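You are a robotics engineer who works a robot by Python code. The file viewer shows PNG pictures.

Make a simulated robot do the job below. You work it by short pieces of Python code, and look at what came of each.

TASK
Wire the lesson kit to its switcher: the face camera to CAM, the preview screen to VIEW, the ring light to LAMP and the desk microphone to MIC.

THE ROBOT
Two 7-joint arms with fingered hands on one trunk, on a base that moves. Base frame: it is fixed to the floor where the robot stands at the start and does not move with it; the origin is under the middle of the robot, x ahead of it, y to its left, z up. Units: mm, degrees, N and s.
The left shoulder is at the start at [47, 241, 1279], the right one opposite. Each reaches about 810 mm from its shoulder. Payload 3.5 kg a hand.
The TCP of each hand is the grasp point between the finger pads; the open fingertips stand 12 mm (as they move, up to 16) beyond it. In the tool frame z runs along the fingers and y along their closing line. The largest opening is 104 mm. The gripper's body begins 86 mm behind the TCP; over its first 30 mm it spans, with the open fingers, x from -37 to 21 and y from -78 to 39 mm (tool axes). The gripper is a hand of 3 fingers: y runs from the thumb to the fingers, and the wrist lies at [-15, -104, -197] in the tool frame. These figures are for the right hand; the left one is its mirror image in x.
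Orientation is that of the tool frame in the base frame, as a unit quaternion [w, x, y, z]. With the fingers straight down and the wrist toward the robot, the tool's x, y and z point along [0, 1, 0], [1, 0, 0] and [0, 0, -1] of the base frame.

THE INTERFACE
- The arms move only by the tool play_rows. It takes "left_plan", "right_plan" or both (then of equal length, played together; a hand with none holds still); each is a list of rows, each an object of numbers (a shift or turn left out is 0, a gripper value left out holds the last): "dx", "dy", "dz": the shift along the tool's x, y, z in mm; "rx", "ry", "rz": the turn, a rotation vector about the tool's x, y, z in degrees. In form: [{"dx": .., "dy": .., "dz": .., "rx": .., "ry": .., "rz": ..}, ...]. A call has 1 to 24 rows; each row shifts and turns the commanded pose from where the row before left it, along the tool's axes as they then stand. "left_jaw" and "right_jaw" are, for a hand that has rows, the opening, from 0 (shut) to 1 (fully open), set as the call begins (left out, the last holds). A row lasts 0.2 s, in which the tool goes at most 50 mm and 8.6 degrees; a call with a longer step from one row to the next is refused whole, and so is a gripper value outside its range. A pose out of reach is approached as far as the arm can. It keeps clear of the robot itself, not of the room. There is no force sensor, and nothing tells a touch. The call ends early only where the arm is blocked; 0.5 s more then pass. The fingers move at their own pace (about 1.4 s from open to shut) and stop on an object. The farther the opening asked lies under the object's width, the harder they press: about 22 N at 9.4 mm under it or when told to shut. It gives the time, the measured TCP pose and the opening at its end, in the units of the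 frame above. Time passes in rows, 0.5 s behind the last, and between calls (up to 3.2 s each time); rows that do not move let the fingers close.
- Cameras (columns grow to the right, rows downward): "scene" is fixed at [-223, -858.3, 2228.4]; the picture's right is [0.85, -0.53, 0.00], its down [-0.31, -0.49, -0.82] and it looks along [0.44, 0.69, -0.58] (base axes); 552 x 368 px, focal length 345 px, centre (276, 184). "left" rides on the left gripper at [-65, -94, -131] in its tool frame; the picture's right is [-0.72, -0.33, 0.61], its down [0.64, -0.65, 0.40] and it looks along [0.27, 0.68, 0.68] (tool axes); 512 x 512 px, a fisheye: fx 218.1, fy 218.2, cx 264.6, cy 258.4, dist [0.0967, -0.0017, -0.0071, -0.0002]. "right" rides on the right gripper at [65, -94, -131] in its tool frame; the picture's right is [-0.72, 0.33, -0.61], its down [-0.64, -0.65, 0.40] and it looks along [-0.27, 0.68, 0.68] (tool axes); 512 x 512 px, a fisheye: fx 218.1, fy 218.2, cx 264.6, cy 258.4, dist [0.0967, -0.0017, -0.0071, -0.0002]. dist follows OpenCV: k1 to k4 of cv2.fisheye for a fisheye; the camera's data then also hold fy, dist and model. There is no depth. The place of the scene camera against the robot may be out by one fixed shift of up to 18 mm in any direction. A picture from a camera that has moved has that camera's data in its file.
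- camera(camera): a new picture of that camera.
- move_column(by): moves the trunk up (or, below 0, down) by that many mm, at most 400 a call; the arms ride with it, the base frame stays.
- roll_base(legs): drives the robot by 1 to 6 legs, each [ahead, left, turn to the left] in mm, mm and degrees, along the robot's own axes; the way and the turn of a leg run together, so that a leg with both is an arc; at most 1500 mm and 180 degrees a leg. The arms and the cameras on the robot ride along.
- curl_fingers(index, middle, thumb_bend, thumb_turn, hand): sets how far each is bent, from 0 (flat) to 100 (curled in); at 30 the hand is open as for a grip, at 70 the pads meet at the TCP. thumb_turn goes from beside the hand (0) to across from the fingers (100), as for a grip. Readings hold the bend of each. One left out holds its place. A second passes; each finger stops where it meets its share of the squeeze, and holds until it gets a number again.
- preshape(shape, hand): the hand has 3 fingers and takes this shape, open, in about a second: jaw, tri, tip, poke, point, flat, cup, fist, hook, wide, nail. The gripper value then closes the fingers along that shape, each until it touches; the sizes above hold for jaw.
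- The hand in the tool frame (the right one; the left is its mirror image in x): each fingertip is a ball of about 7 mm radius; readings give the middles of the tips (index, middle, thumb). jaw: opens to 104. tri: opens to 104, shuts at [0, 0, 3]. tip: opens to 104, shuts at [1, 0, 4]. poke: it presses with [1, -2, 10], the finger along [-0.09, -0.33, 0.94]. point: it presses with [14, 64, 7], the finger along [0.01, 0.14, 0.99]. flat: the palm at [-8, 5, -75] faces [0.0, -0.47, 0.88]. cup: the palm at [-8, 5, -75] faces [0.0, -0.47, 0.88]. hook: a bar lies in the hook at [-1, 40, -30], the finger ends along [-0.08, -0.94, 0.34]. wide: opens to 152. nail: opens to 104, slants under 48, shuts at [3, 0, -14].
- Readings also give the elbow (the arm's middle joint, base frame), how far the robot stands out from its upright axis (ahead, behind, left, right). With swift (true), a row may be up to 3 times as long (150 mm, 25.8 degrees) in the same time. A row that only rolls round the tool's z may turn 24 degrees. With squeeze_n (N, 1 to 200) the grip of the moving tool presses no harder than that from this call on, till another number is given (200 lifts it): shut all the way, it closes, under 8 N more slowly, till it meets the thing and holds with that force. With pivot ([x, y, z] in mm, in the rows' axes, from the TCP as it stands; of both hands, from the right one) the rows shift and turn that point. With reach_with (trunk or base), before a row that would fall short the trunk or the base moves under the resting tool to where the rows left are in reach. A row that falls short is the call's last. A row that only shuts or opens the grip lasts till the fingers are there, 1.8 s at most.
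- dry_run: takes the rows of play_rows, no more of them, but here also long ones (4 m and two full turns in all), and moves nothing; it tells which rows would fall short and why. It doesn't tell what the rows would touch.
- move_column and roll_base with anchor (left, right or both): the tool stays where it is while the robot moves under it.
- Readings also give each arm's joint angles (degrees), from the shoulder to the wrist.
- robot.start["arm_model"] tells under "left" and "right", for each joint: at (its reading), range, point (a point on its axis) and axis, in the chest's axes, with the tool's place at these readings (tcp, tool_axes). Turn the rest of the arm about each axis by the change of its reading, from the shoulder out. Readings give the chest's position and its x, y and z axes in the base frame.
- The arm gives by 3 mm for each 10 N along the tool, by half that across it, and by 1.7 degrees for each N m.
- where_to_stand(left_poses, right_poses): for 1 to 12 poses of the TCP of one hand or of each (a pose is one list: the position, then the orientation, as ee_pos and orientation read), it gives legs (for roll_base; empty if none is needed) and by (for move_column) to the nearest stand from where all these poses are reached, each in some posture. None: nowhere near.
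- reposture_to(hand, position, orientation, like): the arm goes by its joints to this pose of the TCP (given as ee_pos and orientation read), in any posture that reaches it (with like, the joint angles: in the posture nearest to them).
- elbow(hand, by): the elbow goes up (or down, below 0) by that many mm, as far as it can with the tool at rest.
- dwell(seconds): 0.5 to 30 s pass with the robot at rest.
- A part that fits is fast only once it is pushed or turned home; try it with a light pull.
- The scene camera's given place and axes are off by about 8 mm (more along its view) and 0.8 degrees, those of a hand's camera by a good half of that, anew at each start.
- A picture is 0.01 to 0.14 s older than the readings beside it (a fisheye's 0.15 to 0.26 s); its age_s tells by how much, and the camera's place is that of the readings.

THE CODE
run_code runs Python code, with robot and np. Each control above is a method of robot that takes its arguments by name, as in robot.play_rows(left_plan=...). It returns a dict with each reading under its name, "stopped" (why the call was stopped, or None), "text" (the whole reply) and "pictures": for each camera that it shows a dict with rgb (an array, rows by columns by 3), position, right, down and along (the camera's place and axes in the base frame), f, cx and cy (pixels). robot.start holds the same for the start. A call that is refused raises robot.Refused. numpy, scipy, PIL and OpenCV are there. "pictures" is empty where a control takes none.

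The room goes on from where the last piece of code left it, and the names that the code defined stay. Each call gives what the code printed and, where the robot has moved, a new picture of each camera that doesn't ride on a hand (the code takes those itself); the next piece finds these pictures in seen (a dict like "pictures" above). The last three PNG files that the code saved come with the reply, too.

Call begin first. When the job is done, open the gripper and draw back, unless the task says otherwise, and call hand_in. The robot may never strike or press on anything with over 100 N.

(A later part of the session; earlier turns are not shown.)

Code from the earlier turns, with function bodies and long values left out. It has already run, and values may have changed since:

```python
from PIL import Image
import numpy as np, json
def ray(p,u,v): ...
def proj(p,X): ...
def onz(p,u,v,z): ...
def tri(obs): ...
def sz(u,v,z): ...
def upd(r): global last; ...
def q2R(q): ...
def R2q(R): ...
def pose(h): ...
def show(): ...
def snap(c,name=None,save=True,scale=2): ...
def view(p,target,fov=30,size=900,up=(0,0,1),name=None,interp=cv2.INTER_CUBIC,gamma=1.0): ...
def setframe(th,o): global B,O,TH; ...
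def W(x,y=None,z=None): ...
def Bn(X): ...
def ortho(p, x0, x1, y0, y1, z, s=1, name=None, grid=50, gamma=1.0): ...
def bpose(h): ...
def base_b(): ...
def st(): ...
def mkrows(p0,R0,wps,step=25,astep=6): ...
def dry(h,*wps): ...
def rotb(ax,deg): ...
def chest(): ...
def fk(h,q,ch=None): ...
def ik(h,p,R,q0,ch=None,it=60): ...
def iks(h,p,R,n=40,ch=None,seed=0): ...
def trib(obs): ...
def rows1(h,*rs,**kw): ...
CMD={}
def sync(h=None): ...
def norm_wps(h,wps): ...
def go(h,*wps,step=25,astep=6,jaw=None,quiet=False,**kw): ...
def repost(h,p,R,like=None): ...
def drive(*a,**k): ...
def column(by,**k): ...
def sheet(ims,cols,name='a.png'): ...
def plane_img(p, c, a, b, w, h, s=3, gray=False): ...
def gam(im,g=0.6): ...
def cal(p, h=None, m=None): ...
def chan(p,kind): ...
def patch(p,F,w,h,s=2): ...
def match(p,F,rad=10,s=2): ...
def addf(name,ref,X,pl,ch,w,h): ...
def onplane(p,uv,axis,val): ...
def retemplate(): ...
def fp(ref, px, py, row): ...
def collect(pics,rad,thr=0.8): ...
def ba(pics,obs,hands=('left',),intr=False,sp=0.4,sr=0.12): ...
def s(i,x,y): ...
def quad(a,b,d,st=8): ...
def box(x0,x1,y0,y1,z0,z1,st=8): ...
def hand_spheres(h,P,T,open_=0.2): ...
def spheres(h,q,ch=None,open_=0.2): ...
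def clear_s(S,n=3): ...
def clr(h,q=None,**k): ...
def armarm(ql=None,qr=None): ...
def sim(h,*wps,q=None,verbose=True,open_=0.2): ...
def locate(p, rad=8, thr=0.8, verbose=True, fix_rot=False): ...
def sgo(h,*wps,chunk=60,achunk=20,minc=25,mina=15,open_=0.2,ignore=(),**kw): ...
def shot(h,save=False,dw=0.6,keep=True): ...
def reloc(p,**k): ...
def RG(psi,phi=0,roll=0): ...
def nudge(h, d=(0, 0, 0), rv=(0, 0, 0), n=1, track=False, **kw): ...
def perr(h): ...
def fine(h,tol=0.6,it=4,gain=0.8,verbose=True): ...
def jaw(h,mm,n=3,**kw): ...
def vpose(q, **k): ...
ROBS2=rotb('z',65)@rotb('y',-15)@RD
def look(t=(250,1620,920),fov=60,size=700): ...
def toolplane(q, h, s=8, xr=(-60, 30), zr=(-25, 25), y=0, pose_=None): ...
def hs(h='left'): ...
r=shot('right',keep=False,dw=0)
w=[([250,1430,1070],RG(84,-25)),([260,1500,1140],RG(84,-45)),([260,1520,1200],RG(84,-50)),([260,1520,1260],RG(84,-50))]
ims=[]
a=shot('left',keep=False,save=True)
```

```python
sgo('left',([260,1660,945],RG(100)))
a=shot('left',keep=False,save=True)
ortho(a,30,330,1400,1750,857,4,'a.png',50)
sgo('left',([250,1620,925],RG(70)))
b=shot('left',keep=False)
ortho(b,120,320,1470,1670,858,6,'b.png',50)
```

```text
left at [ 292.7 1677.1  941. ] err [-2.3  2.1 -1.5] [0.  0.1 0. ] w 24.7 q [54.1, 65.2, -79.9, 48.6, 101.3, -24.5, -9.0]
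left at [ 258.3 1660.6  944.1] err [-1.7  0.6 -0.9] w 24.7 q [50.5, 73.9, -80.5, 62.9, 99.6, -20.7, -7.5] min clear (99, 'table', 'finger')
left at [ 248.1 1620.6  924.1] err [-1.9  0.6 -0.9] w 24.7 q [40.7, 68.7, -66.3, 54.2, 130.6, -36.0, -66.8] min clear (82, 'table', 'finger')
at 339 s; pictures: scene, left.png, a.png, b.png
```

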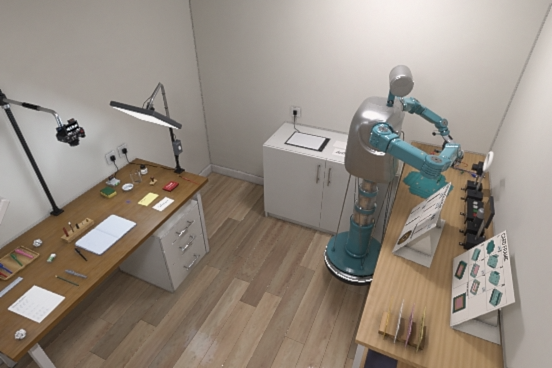

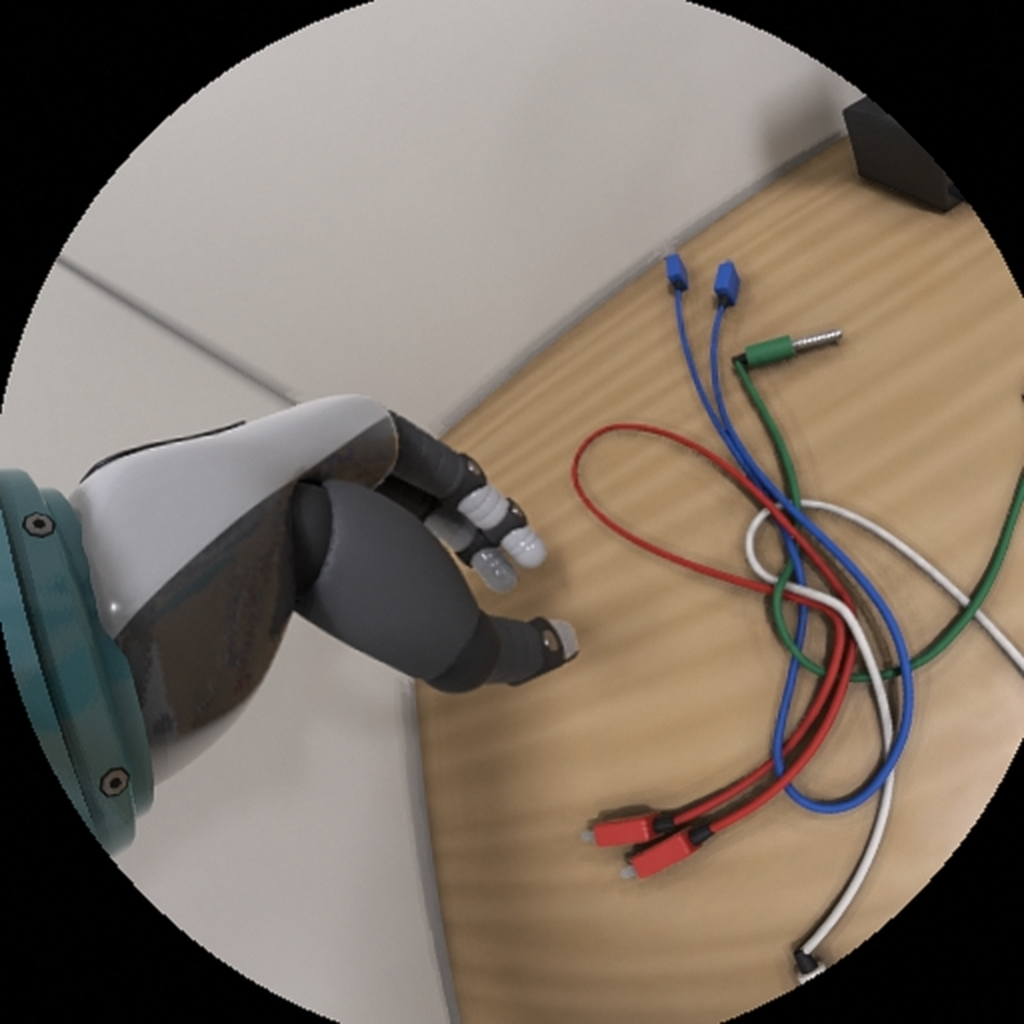

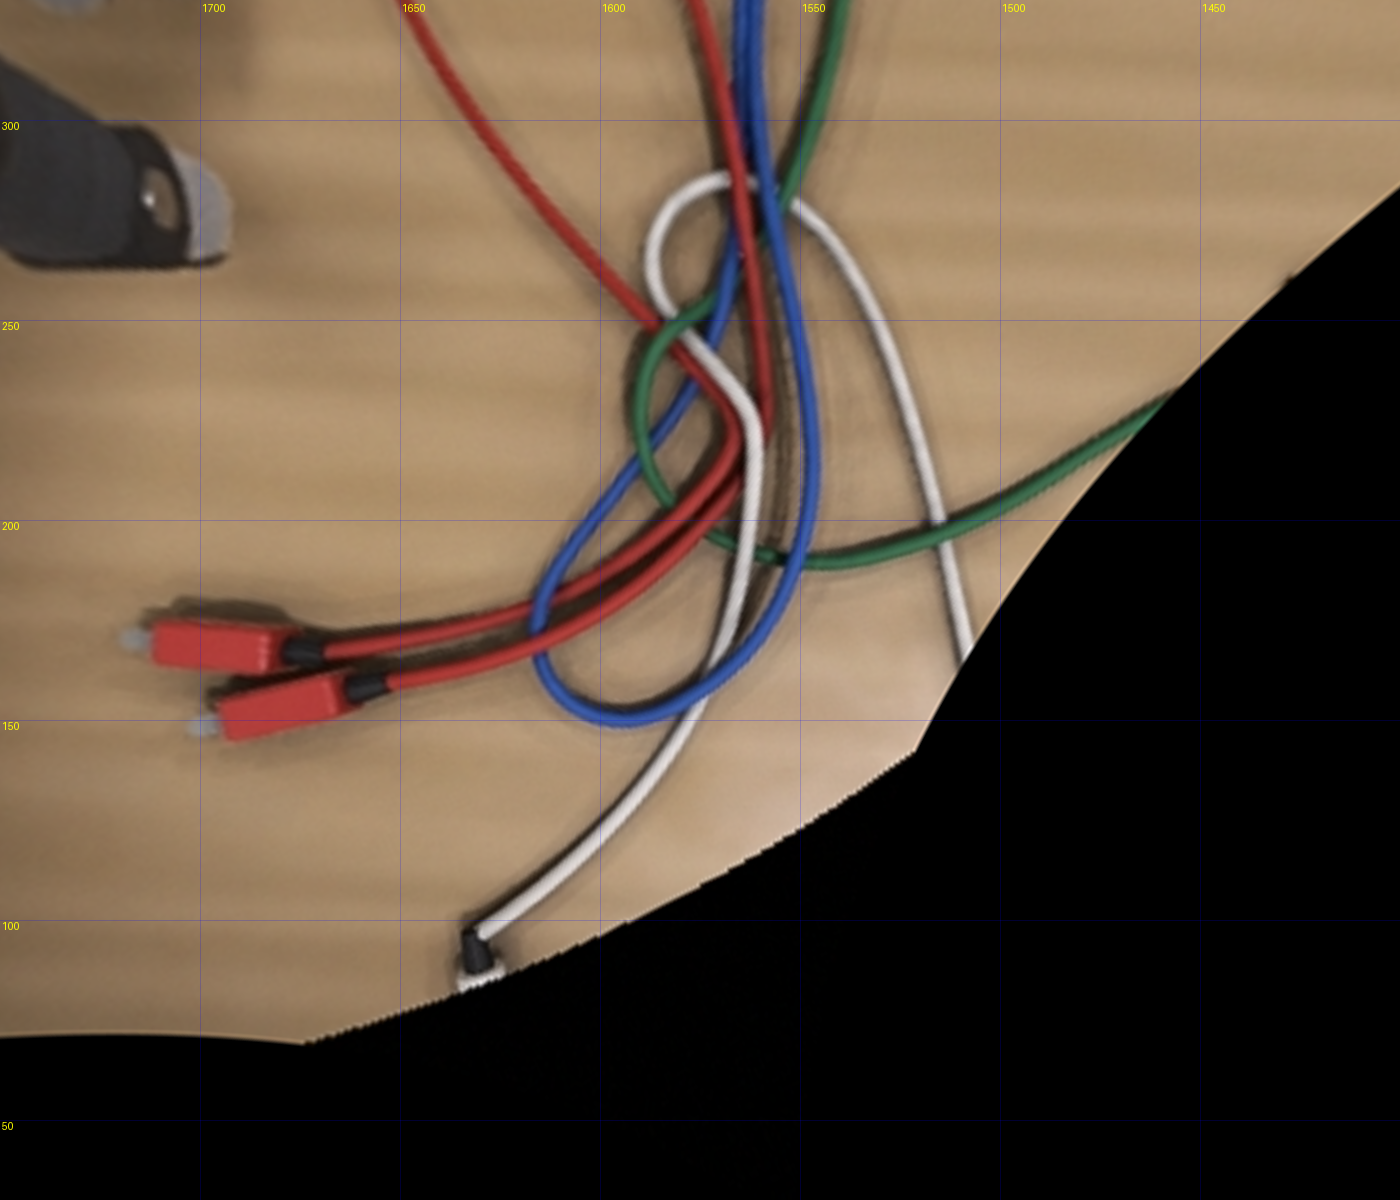

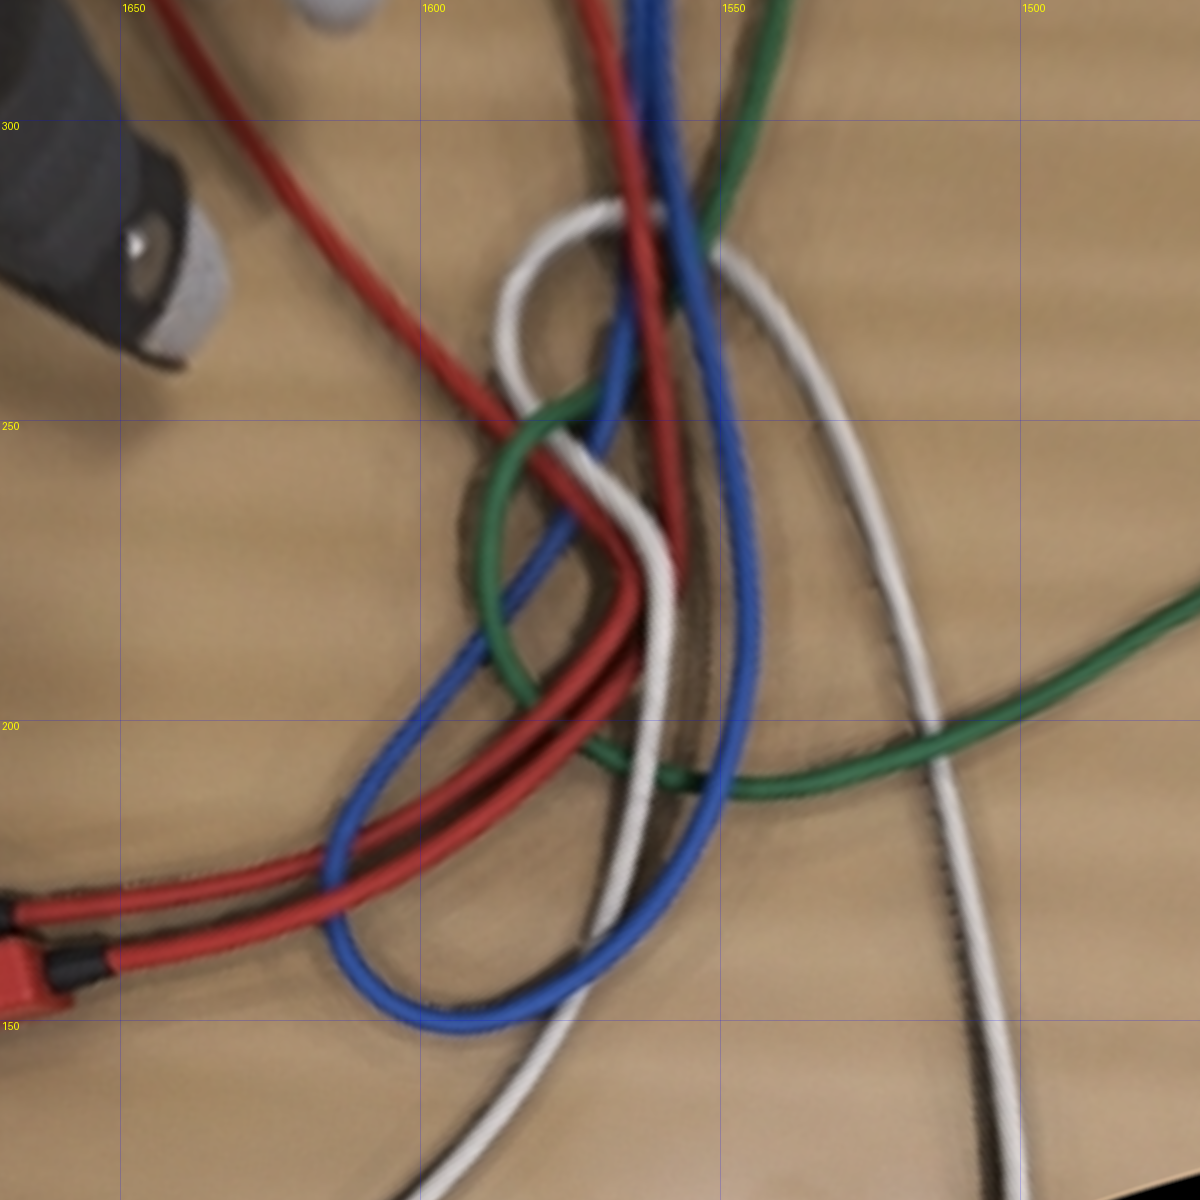

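```python
sgo('left',([300,1560,980],RG(100)))
sgo('right',([230,1080,1200],ROBS2))
column(-80,anchor='both'); st(); print(clr('right'),clr('left'))
sim('left',([420,1560,960],RG(120,0,0)),([455,1490,900],RG(142)),([455,1490,865],RG(142)))
sgo('left',([410,1570,950],RG(110)))
a=shot('left',keep=False,save=True)
ortho(a,330,550,1420,1640,861,5,'a.png',20)
```

```text
left at [ 299.7 1560.1  978.8] err [-0.3  0.1 -1.2] w 24.7 q [59.8, 73.0, -83.7, 82.5, 60.1, -31.4, 36.7] min clear (111, 'table', 'finger')
right at [ 228.2 1081.2 1200.9] err [-1.8  1.2  0.9] w 16.0 q [92.1, 34.5, -88.9, 116.6, 70.0, -42.0, 26.3] min clear (132, 'card', 'thumb')
left [ 298.9 1560.   978.9] x [-0.173, 0.985, 0.001] y [0.985, 0.173, -0.002] z [-0.002, 0.0, -1.0] w 24.7 
   q [71.2, 81.4, -82.9, 93.7, 65.2, -41.6, 33.6] elb [ -73.3 1586.8 1253.3]
right [ 227.8 1081.5 1200.6] x [-0.906, 0.423, -0.001] y [0.408, 0.875, 0.261] z [0.111, 0.237, -0.965] w 16.0 
   q [103.1, 34.2, -82.7, 117.1, 81.9, -48.8, 25.8] elb [ 124.1  664.5 1322.5]
base (array([-186.6, 1052. ]), np.float64(0.19999999999999574)) chest [-160.4 1050.4 1279.9] t 344.8
[(155, 'card', 'thumb2'), (195, 'ring', 'finger'), (245, 'stalks', 'finger')] [(138, 'table', 'finger'), (199, 'wall', 'upper'), (203, 'camhead', 'cam')]
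[ 420. 1560.  960.] ok q [75, 54, -81, 60, 57, -50, 48] margin 58 clear (84, 'wall', 'knuckle') arms (327, 'upper', 'cam')
[ 455. 1490.  900.] ok q [73, 32, -84, 40, 44, -59, 76] margin 38 clear (4, 'camhead', 'cam') arms (270, 'fore', 'finger')
[ 455. 1490.  865.] ok q [70, 26, -83, 28, 45, -52, 73] margin 26 clear (4, 'camhead', 'cam') arms (255, 'fore', 'finger')
left at [ 410.2 1568.7  949.1] err [ 0.2 -1.3 -0.9] w 24.7 q [72.6, 56.6, -80.0, 59.5, 64.4, -43.8, 32.6] min clear (91, 'wall', 'knuckle')
at 348 s; pictures: scene, left.png, a.png
```

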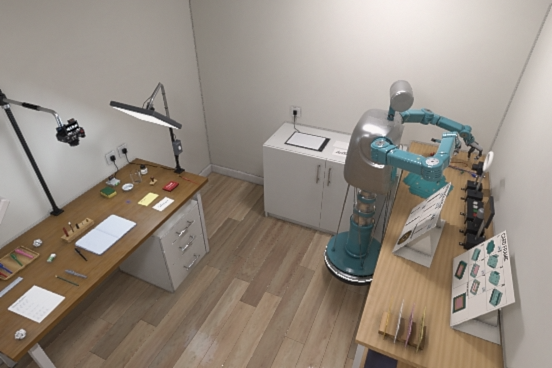

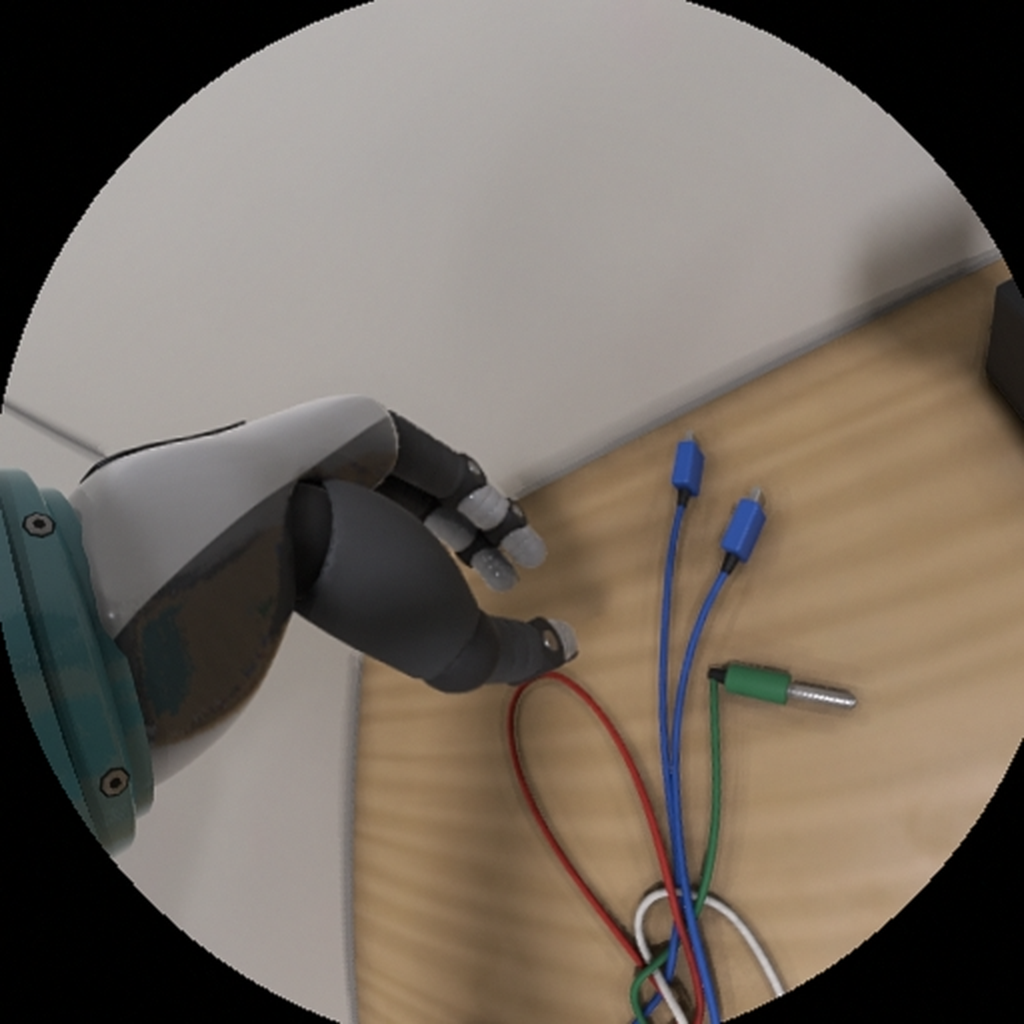

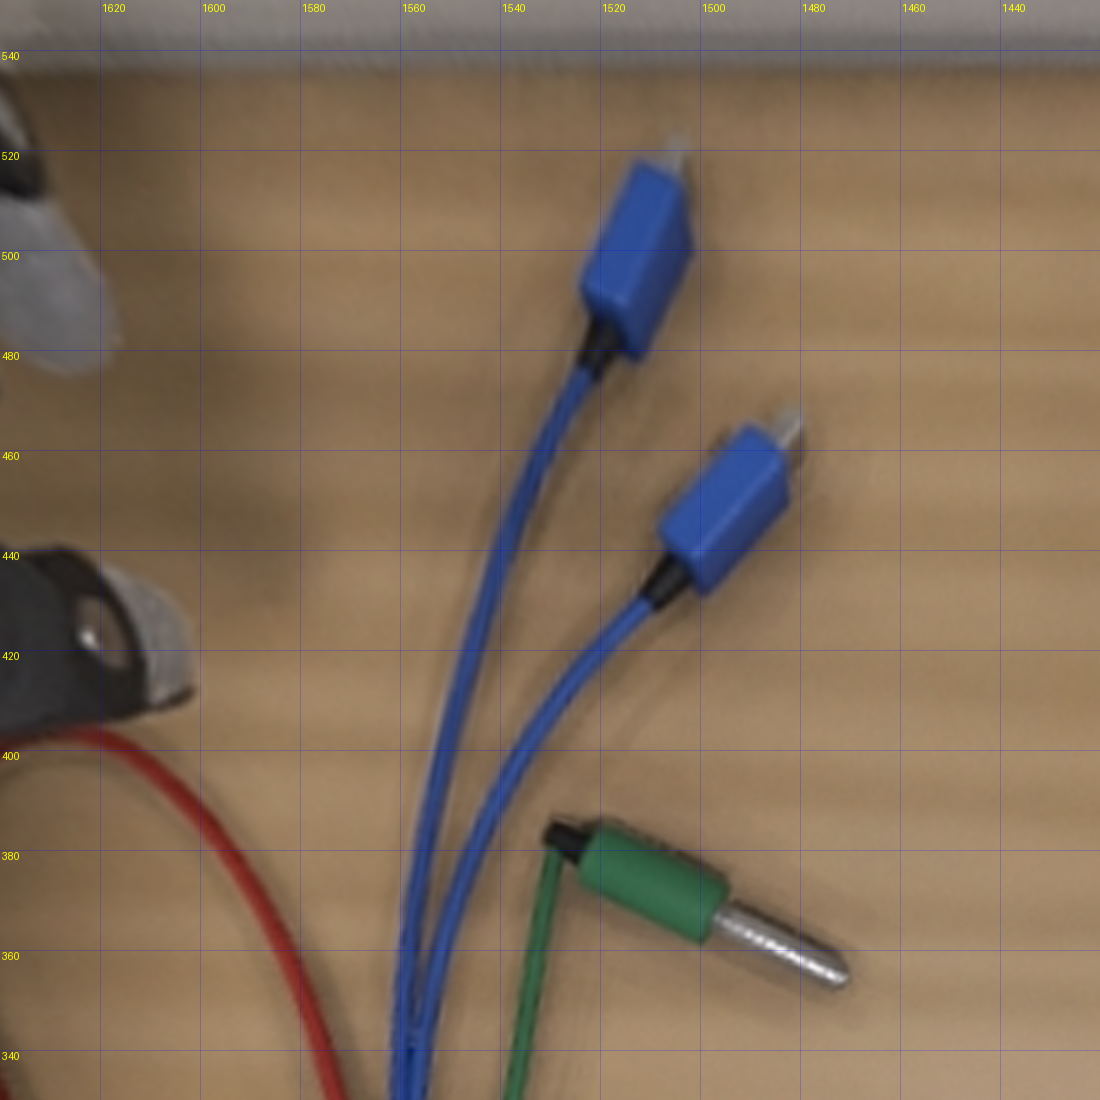

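```python
R=RG(138,-18); P=np.array([448,1495,0.])-np.r_[R[:2,0]*2.5,0]
sim('left',(P+[0,0,920],R),(P+[0,0,867],R))
sgo('left',(P+[0,0,920],R),(P+[0,0,885],R),ignore=('table',))
go('left',(P+[0,0,866.5],R),step=5)
ims=[toolplane(shot('left',keep=False),'left')]
jaw('left',0,n=8,squeeze_n=12); hs()
go('left',(P+[-10,8,900],R),step=8); hs()
ims.append(toolplane(shot('left',keep=False),'left'))
sheet(ims,2,'b.png')
sgo('left',([380,1540,1030],RG(145,-35)),([280,1570,1130],RG(140,-50)),step=12,astep=4); hs()
Image.fromarray(look((270,1620,950),55,1000)).save('a.png')
```

```text
[ 449.8 1493.4  920. ] ok q [67, 49, -77, 62, 44, -46, 85] margin 60 clear (42, 'camhead', 'cam') arms (324, 'upper', 'cam')
[ 449.8 1493.4  867. ] ok q [63, 43, -78, 52, 42, -39, 85] margin 50 clear (24, 'table', 'finger') arms (321, 'upper', 'cam')
left at [ 446.9 1493.5  884. ] err [-2.9  0.1 -1. ] [-0.  -0.  -0.3] w 24.7 q [63.9, 45.6, -77.8, 56.8, 41.8, -41.5, 86.0]
left at [ 446.9 1493.5  884. ] err [-2.9  0.1 -1. ] w 24.7 q [63.9, 45.6, -77.8, 56.8, 41.8, -41.5, 86.0] min clear (40, 'camhead', 'cam')
left at [ 450.6 1492.7  866.5] err [ 0.8 -0.7  0. ] [-0.  -0.  -0.3] w 24.7 q [62.7, 42.8, -77.6, 51.9, 41.7, -38.7, 85.2]
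  z [ 450.6 1492.8  866.6] w 5.0 [[-6.1, 10.4, 3.5], [11.1, 9.0, 3.5], [-1.1, -11.0, 3.6]] [68.0, 68.0, 68.0, 100.0]
left at [ 440.4 1503.6  901.1] err [0.6 2.2 1.1] [-0.1 -0.1 -0.1] w 5.0 q [64.0, 49.0, -76.3, 61.6, 42.1, -43.7, 85.5]
  z [ 440.4 1503.6  901.1] w 5.0 [[-6.1, 10.4, 3.5], [11.1, 9.0, 3.5], [-1.1, -11.0, 3.6]] [68.0, 68.0, 68.0, 100.0]
left at [ 280.8 1570.7 1130.3] err [0.8 0.7 0.3] w 5.0 q [60.5, 105.2, -70.0, 109.7, 65.8, -18.3, 95.0] min clear (86, 'camhead', 'cam')
  z [ 280.8 1570.7 1130.3] w 5.0 [[-6.1, 10.4, 3.5], [11.1, 9.0, 3.5], [-1.1, -11.0, 3.6]] [68.0, 68.0, 68.0, 100.0]
at 366 s; pictures: scene, b.png, a.png
```

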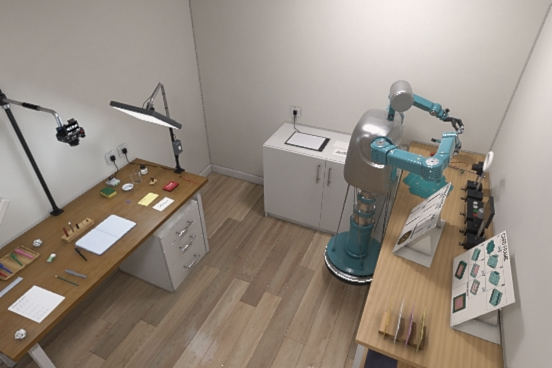

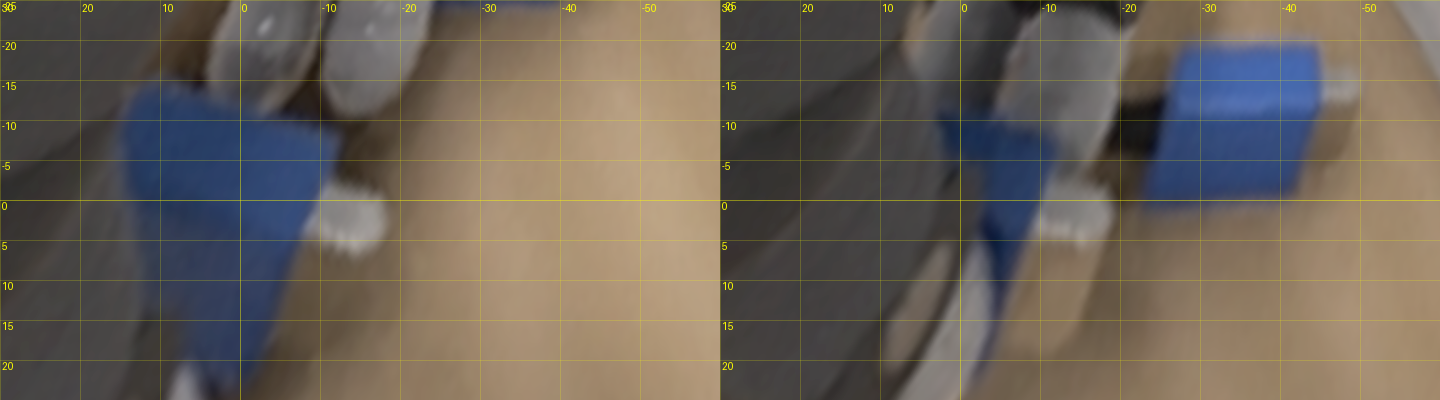

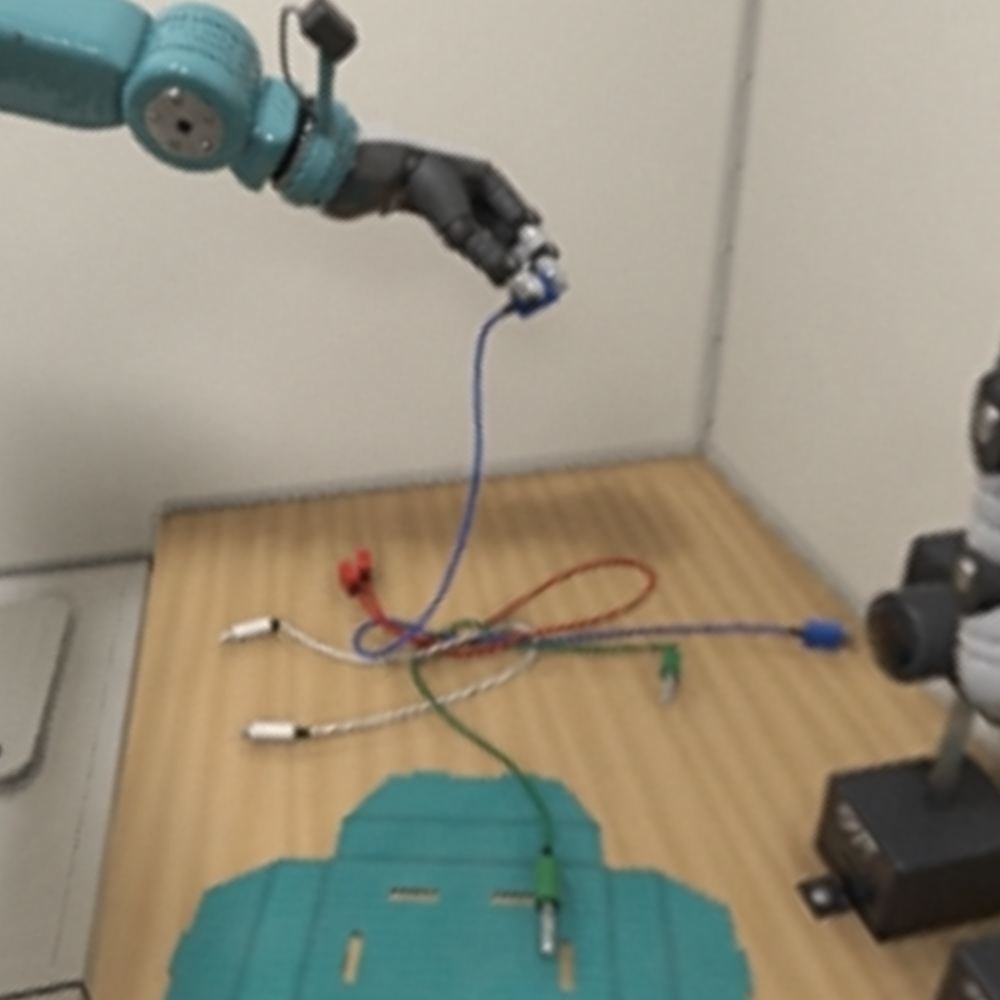

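```python
Rb=RG(140,-45)
w=[([160,1620,1190],Rb),([130,1700,1230],Rb),([140,1720,1275],Rb)]
sim('left',*w)
ims=[]
for x in w:
    sgo('left',x,step=12,astep=4); hs(); ims.append(look((220,1620,900),36,750))
sheet(ims,2)
```

```text
[ 160. 1620. 1190.] ok q [70, 127, -73, 113, 114, -27, 45] margin 20 clear (155, 'wall', 'palm2') arms (365, 'upper', 'cam')
[ 130. 1700. 1230.] ok q [79, 124, -71, 93, 125, -46, 27] margin 23 clear (75, 'wall', 'palm2') arms (370, 'upper', 'cam')
[ 140. 1720. 1275.] ok q [75, 119, -60, 83, 124, -54, 28] margin 28 clear (55, 'wall', 'palm2') arms (369, 'upper', 'cam')
left at [ 158.9 1621.4 1189.9] err [-1.1  1.4 -0.1] w 5.0 q [71.1, 127.6, -73.4, 113.7, 112.6, -27.1, 46.2] min clear (155, 'wall', 'knuckle')
  z [ 158.9 1621.4 1189.9] w 5.0 [[-6.1, 10.4, 3.5], [11.1, 9.0, 3.5], [-1.1, -11.0, 3.6]] [68.0, 68.0, 68.0, 100.0]
left at [ 131.6 1698.6 1231.5] err [ 1.6 -1.4  1.5] w 4.9 q [80.2, 123.8, -70.9, 93.6, 123.6, -45.7, 28.2] min clear (77, 'wall', 'palm2')
  z [ 131.6 1698.6 1231.5] w 4.9 [[-6.1, 10.4, 3.5], [11.1, 9.0, 3.5], [-1.1, -11.0, 3.6]] [68.0, 68.0, 68.0, 100.0]
left at [ 139.5 1720.  1276.2] err [-0.5  0.   1.2] w 4.9 q [76.4, 118.5, -59.9, 83.2, 122.8, -54.7, 28.5] min clear (55, 'wall', 'knuckle')
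  z [ 139.5 1720.  1276.2] w 4.9 [[-6.1, 10.4, 3.5], [11.1, 9.0, 3.5], [-1.1, -11.0, 3.6]] [68.0, 68.0, 68.0, 100.0]
at 376 s; pictures: scene, a.png
```

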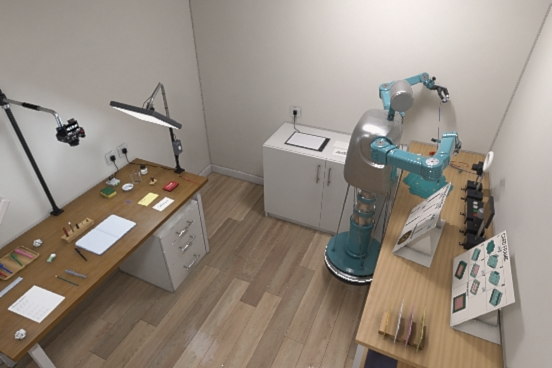

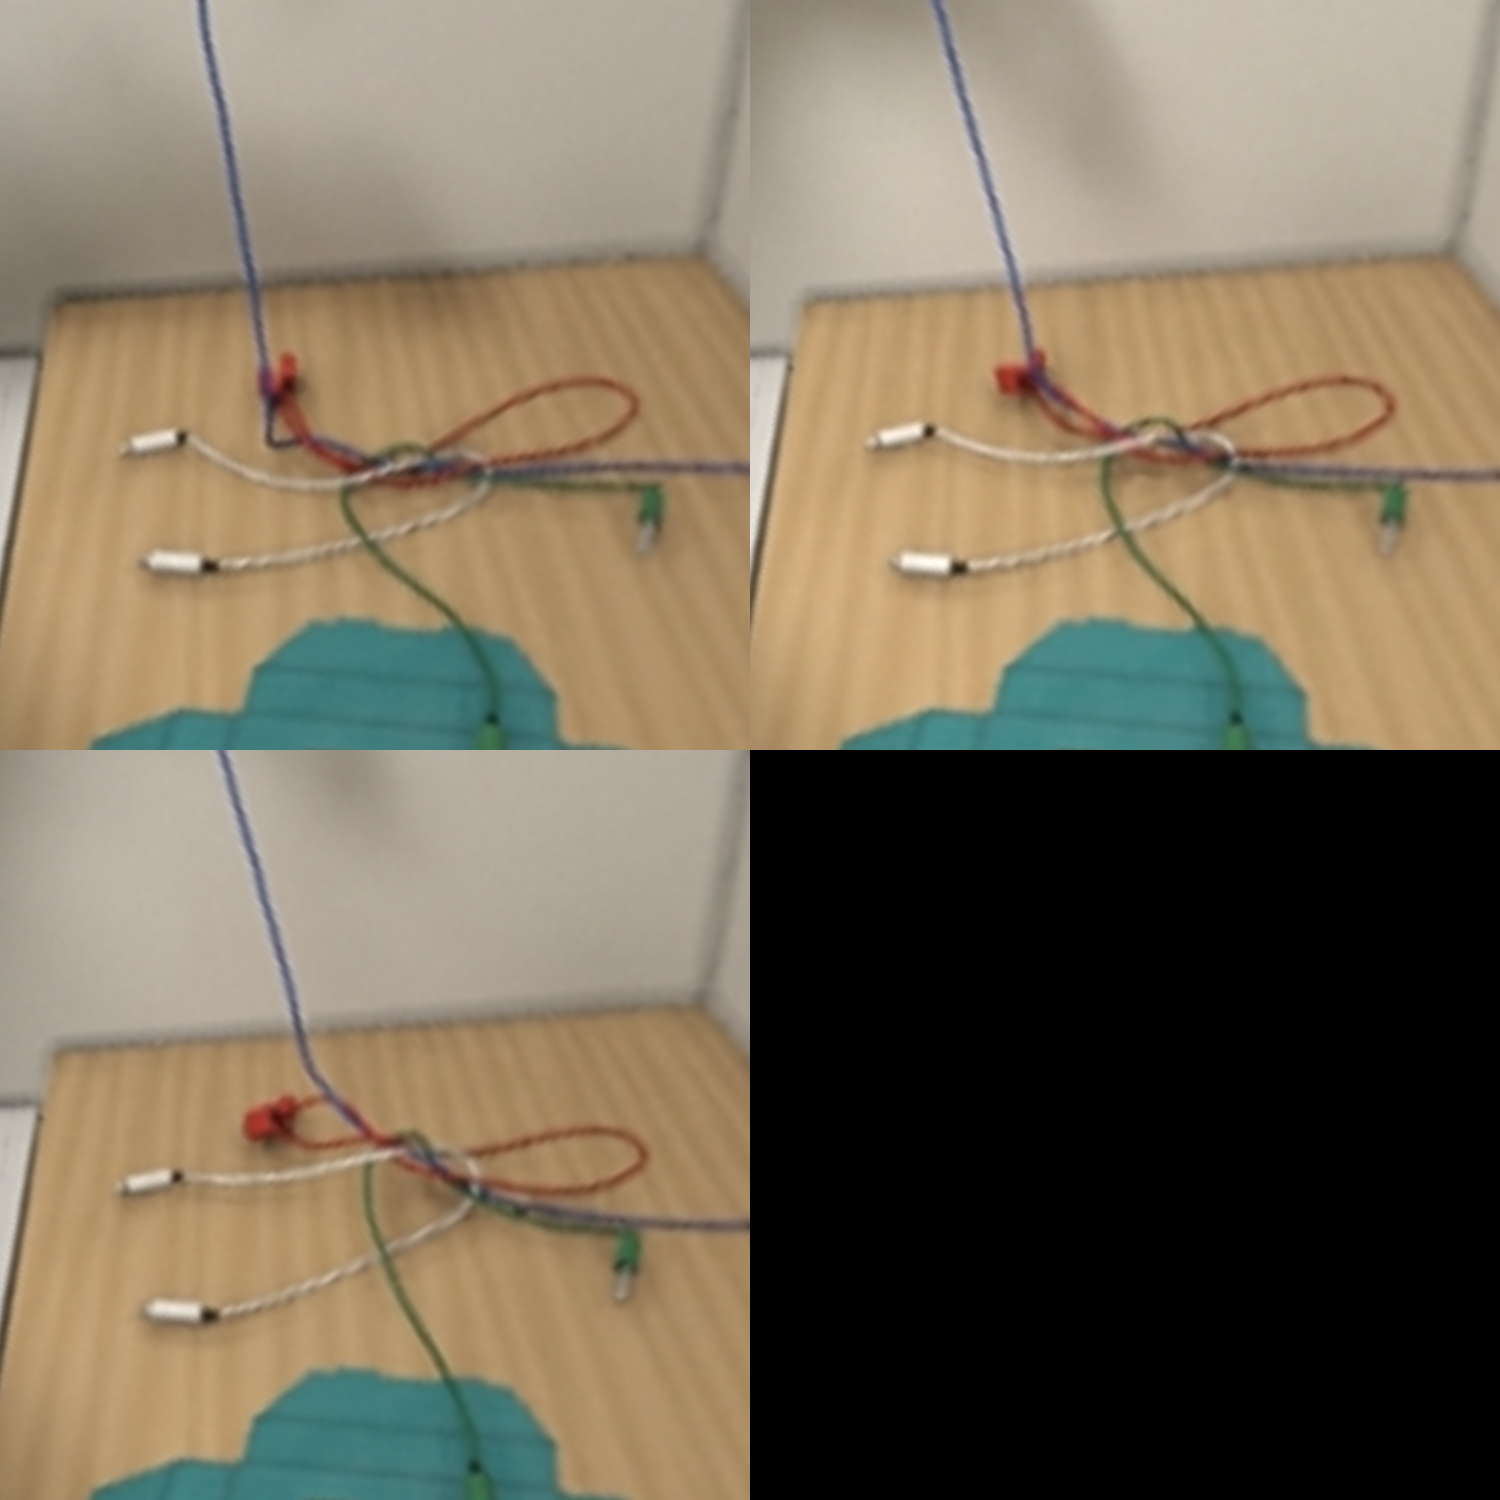

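```python
w=[([160,1700,1325],Rb),([190,1680,1375],Rb),([210,1660,1425],Rb)]
sim('left',*w)
ims=[]
for x in w:
    sgo('left',x,step=12,astep=4); hs(); ims.append(look((240,1620,950),42,750))
sheet(ims,2)
```

```text
[ 160. 1700. 1325.] ok q [69, 116, -46, 83, 119, -60, 36] margin 31 clear (66, 'wall', 'palm2') arms (367, 'upper', 'cam')
[ 190. 1680. 1375.] ok q [56, 111, -25, 78, 112, -66, 44] margin 36 clear (85, 'wall', 'palm2') arms (364, 'upper', 'cam')
[ 210. 1660. 1425.] ok q [35, 112, 0, 73, 112, -71, 47] margin 35 clear (105, 'wall', 'knuckle') arms (359, 'upper', 'cam')
left at [ 159.1 1697.6 1328.5] err [-0.9 -2.4  3.5] [-0.  -0.4  0.1] w 4.9 q [68.8, 116.1, -45.1, 82.9, 118.3, -59.9, 37.2]
left at [ 159.1 1697.6 1328.5] err [-0.9 -2.4  3.5] w 4.9 q [68.8, 116.1, -45.1, 82.9, 118.3, -59.9, 37.2] min clear (78, 'wall', 'knuckle')
  z [ 159.1 1697.6 1328.5] w 4.9 [[-6.1, 10.4, 3.5], [11.1, 9.0, 3.5], [-1.1, -11.0, 3.6]] [68.0, 68.0, 68.0, 100.0]
left at [ 189.  1680.3 1375.9] err [-1.   0.3  0.9] w 4.9 q [55.6, 111.4, -24.5, 78.6, 113.0, -66.2, 44.2] min clear (86, 'wall', 'knuckle')
  z [ 189.  1680.3 1375.9] w 4.9 [[-6.1, 10.4, 3.5], [11.1, 9.0, 3.5], [-1.1, -11.0, 3.6]] [68.0, 68.0, 68.0, 100.0]
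left at [ 210.1 1662.7 1427. ] err [0.1 2.7 2. ] [ 0.  -0.1  0.2] w 4.9 q [34.2, 113.3, -1.8, 72.1, 114.9, -69.1, 46.7]
left at [ 210.1 1662.7 1427. ] err [0.1 2.7 2. ] w 4.9 q [34.2, 113.3, -1.8, 72.1, 114.9, -69.1, 46.7] min clear (115, 'wall', 'knuckle')
  z [ 210.1 1662.7 1427. ] w 4.9 [[-6.1, 10.4, 3.5], [11.1, 9.0, 3.5], [-1.1, -11.0, 3.6]] [68.0, 68.0, 68.0, 100.0]
at 383 s; pictures: scene, a.png
```

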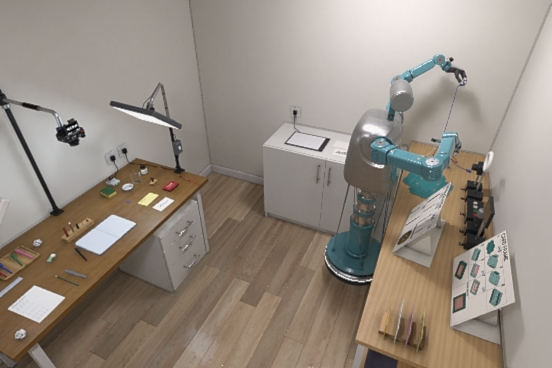

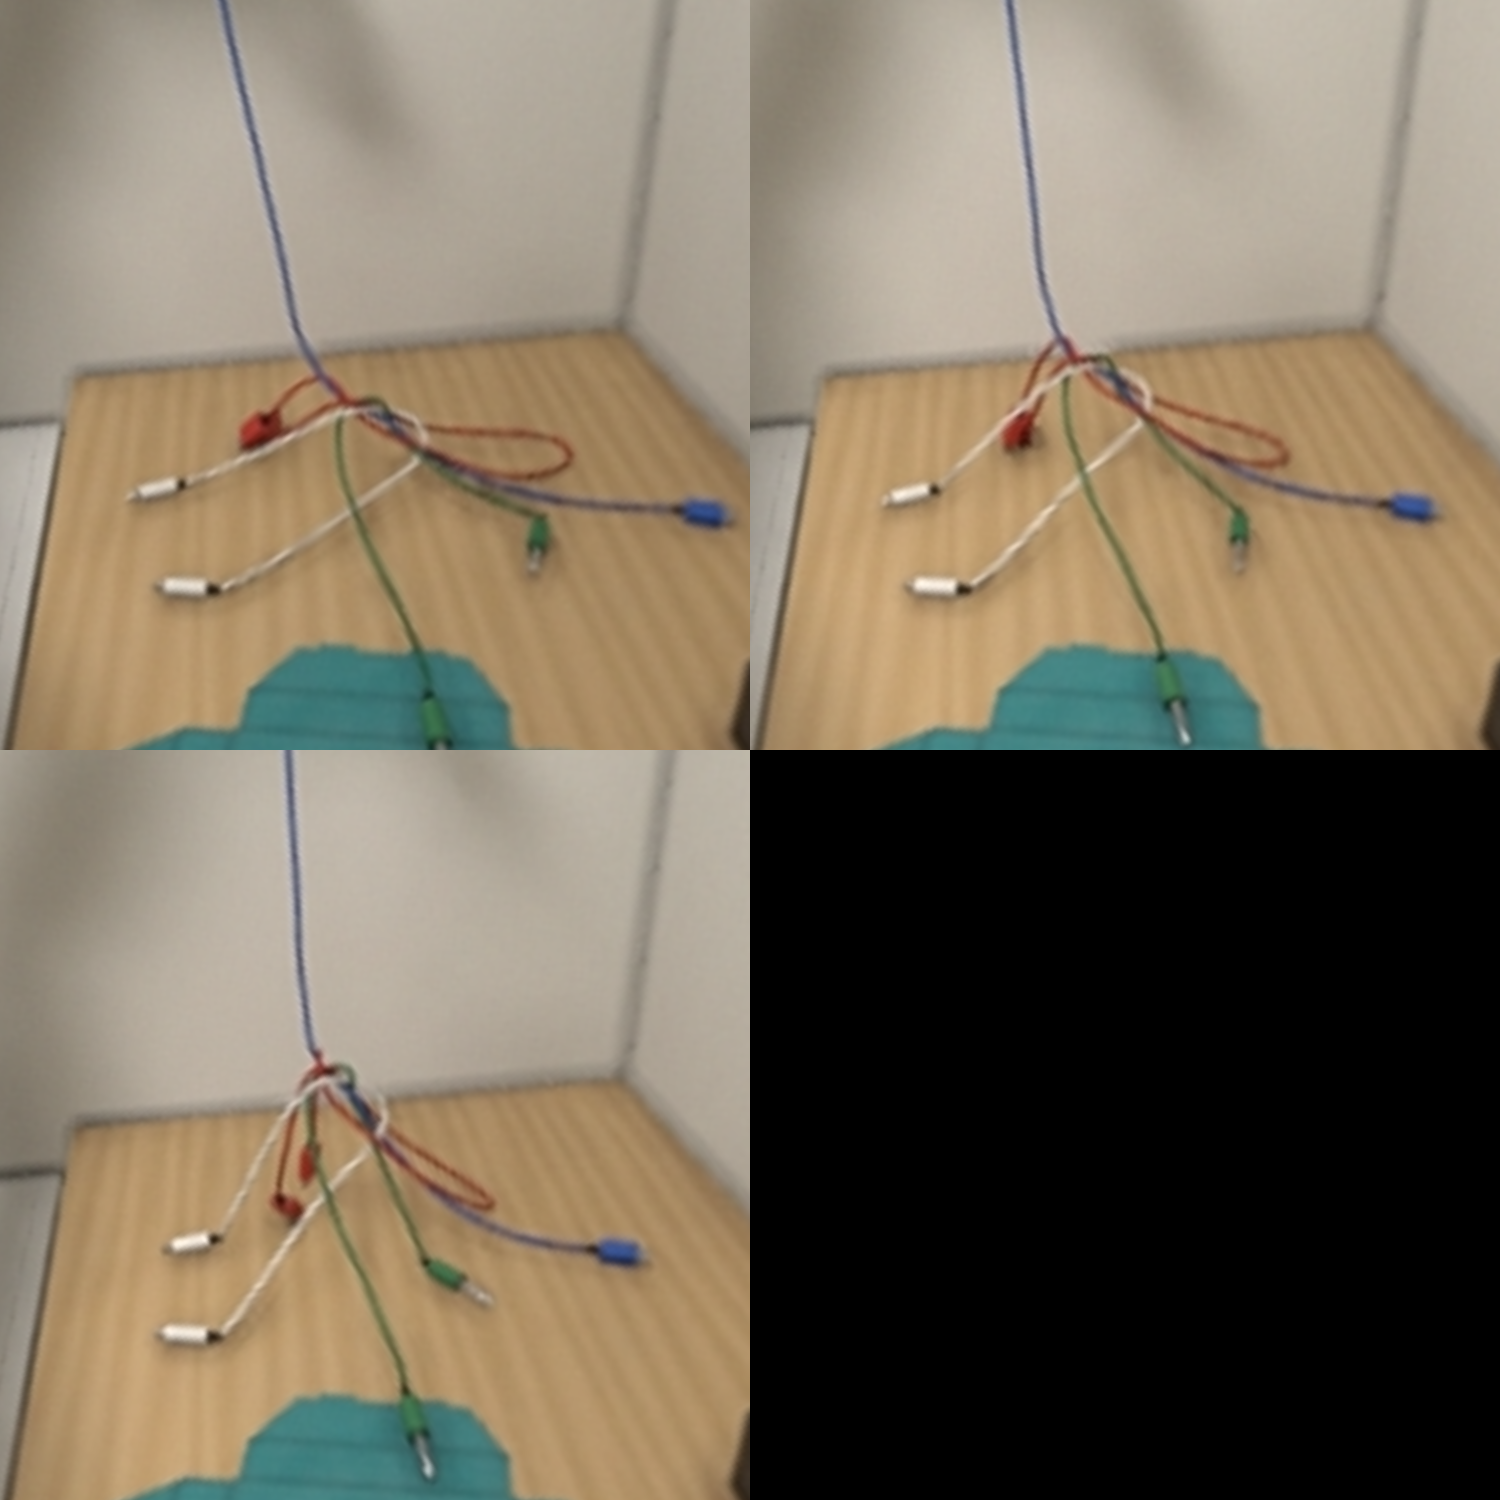

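```python
ims=[]
upd(robot.dwell(seconds=10)); ims.append(look((240,1620,950),36,750))
def jiggle(h,amp,n=5,d=(0,0,1),**kw):
    v=CMD[h][1].T@(np.array(d,float)*amp); rs=[]
    for i in range(n): rs+= [dict(dx=-v[0],dy=-v[1],dz=-v[2]),dict(dx=v[0],dy=v[1],dz=v[2])]
    rows1(h,*rs,**kw)
jiggle('left',25,6); hs(); ims.append(look((240,1620,950),36,750))
jiggle('left',45,6); hs(); ims.append(look((240,1620,950),36,750))
sheet(ims,2)
```

```text
z [ 209.6 1657.8 1427.7] w 4.8 [[-6.8, 9.3, 3.5], [11.1, 9.0, 3.5], [-1.0, -11.8, 3.7]] [69.0, 69.0, 68.0, 100.0]
  z [ 208.7 1659.9 1425.1] w 4.9 [[-6.8, 9.3, 3.5], [11.1, 9.0, 3.5], [-1.0, -11.8, 3.7]] [69.0, 68.0, 67.0, 100.0]
at 403 s; pictures: scene, a.png
```

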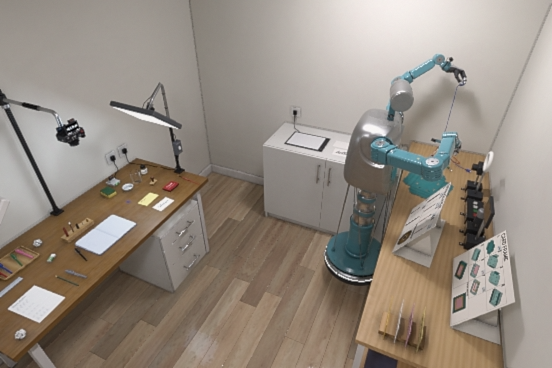

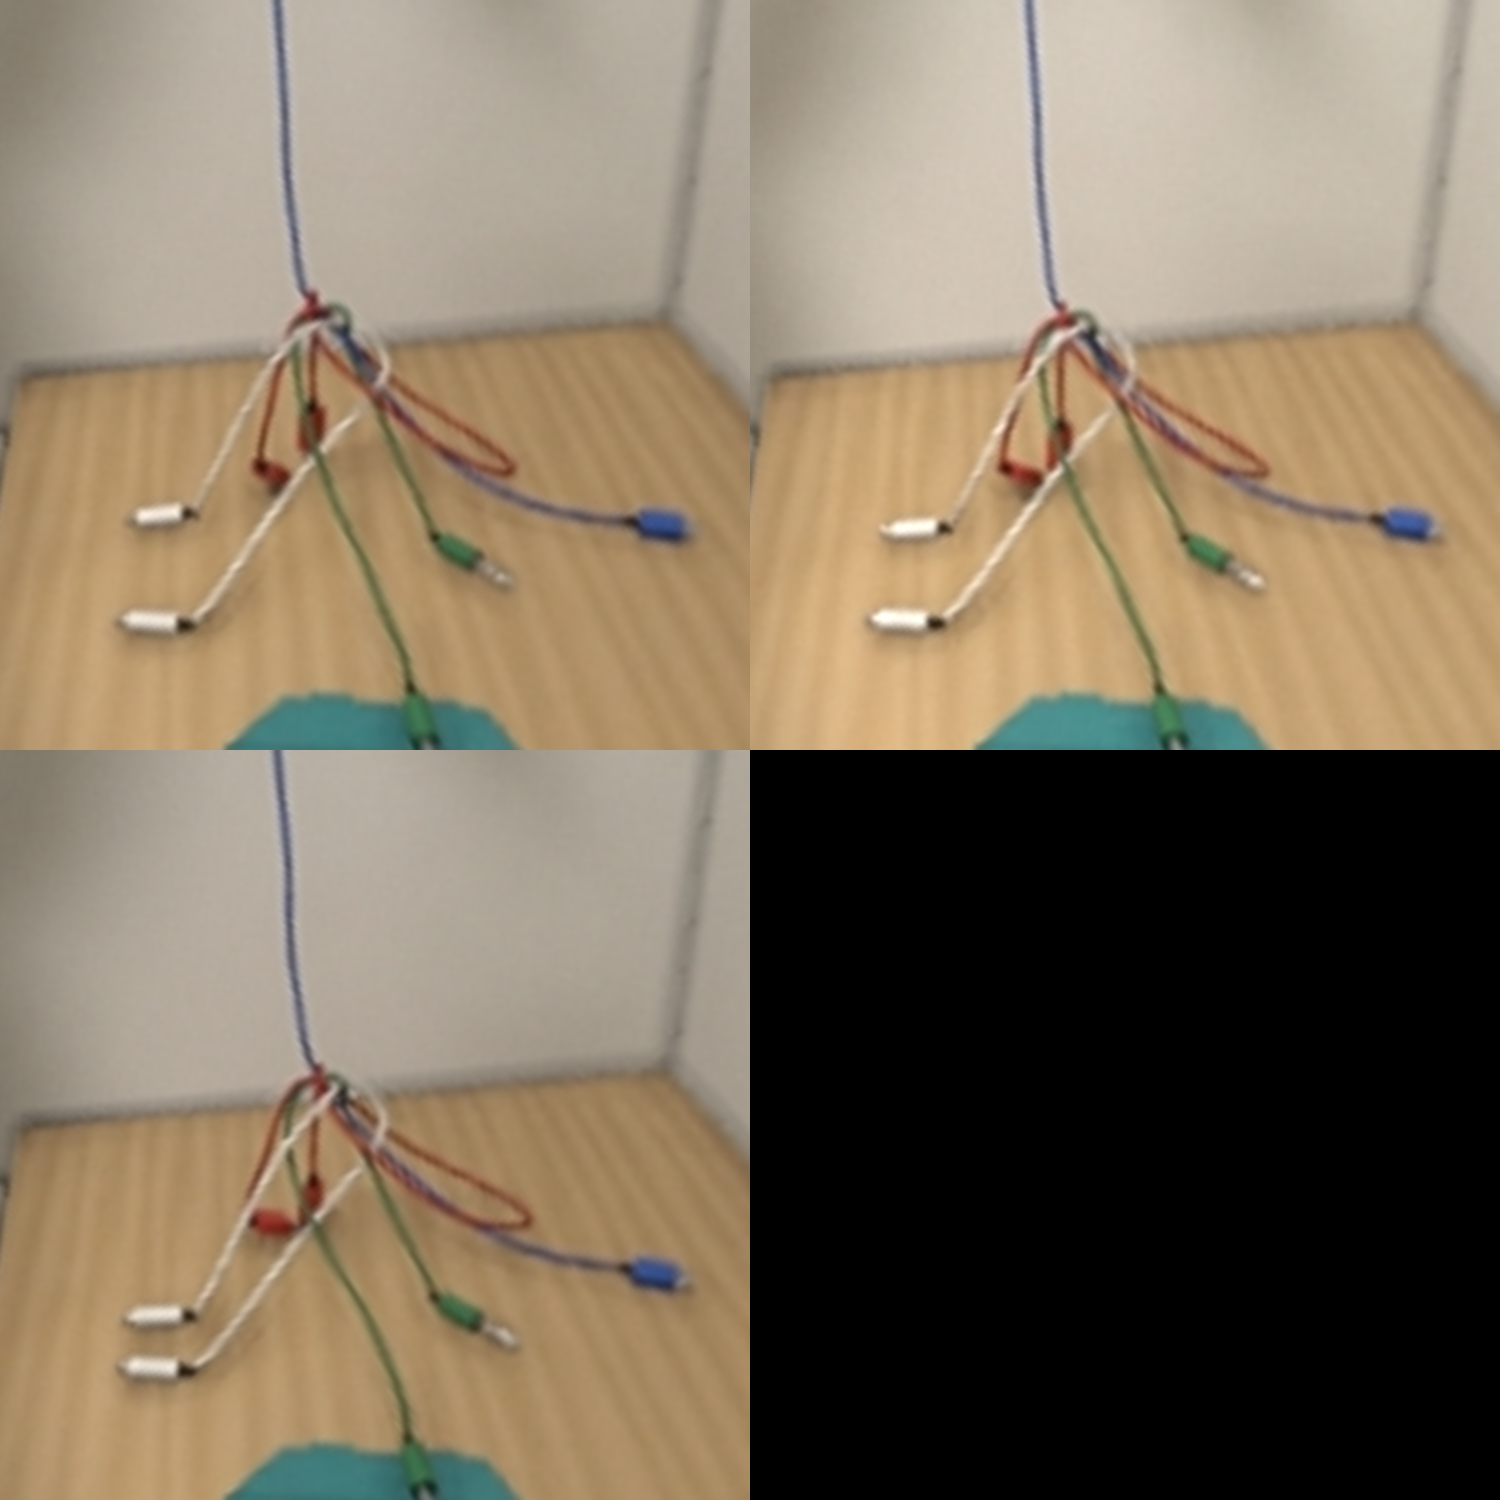

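```python
ims=[]
jiggle('left',70,8,swift=True); hs(); ims.append(look((240,1620,950),36,750))
sgo('left',([220,1650,1450],Rb),step=12)
jiggle('left',70,8,swift=True); hs(); ims.append(look((240,1620,950),36,750))
jiggle('left',70,8,swift=True); hs(); ims.append(look((240,1620,950),36,750))
ims.append(np.array(Image.fromarray(toolplane(shot('left',keep=False,dw=0),'left')).resize((750,750))))
sheet(ims,2)
```

```text
z [ 208.9 1661.  1424.5] w 5.5 [[-5.5, 9.5, 3.2], [11.3, 9.0, 4.3], [-1.1, -11.0, 3.4]] [70.0, 69.0, 67.0, 100.0]
left at [ 216.9 1649.4 1450.9] err [-3.1 -0.6  0.9] [0.  0.  0.2] w 5.3 q [25.8, 115.1, 7.9, 69.0, 115.1, -71.4, 48.1]
left at [ 216.9 1649.4 1450.9] err [-3.1 -0.6  0.9] w 5.3 q [25.8, 115.1, 7.9, 69.0, 115.1, -71.4, 48.1] min clear (126, 'wall', 'palm2')
  z [ 222.4 1656.2 1451. ] w 5.4 [[-6.0, 8.0, 2.7], [11.3, 9.0, 4.3], [-0.9, -10.4, 3.0]] [70.0, 69.0, 67.0, 100.0]
  z [ 221.5 1647.6 1452.2] w 2.0 [[-6.3, 7.0, 3.3], [10.7, 8.4, 4.5], [-0.4, -10.2, 2.8]] [70.0, 70.0, 69.0, 100.0]
at 423 s; pictures: scene, a.png
```

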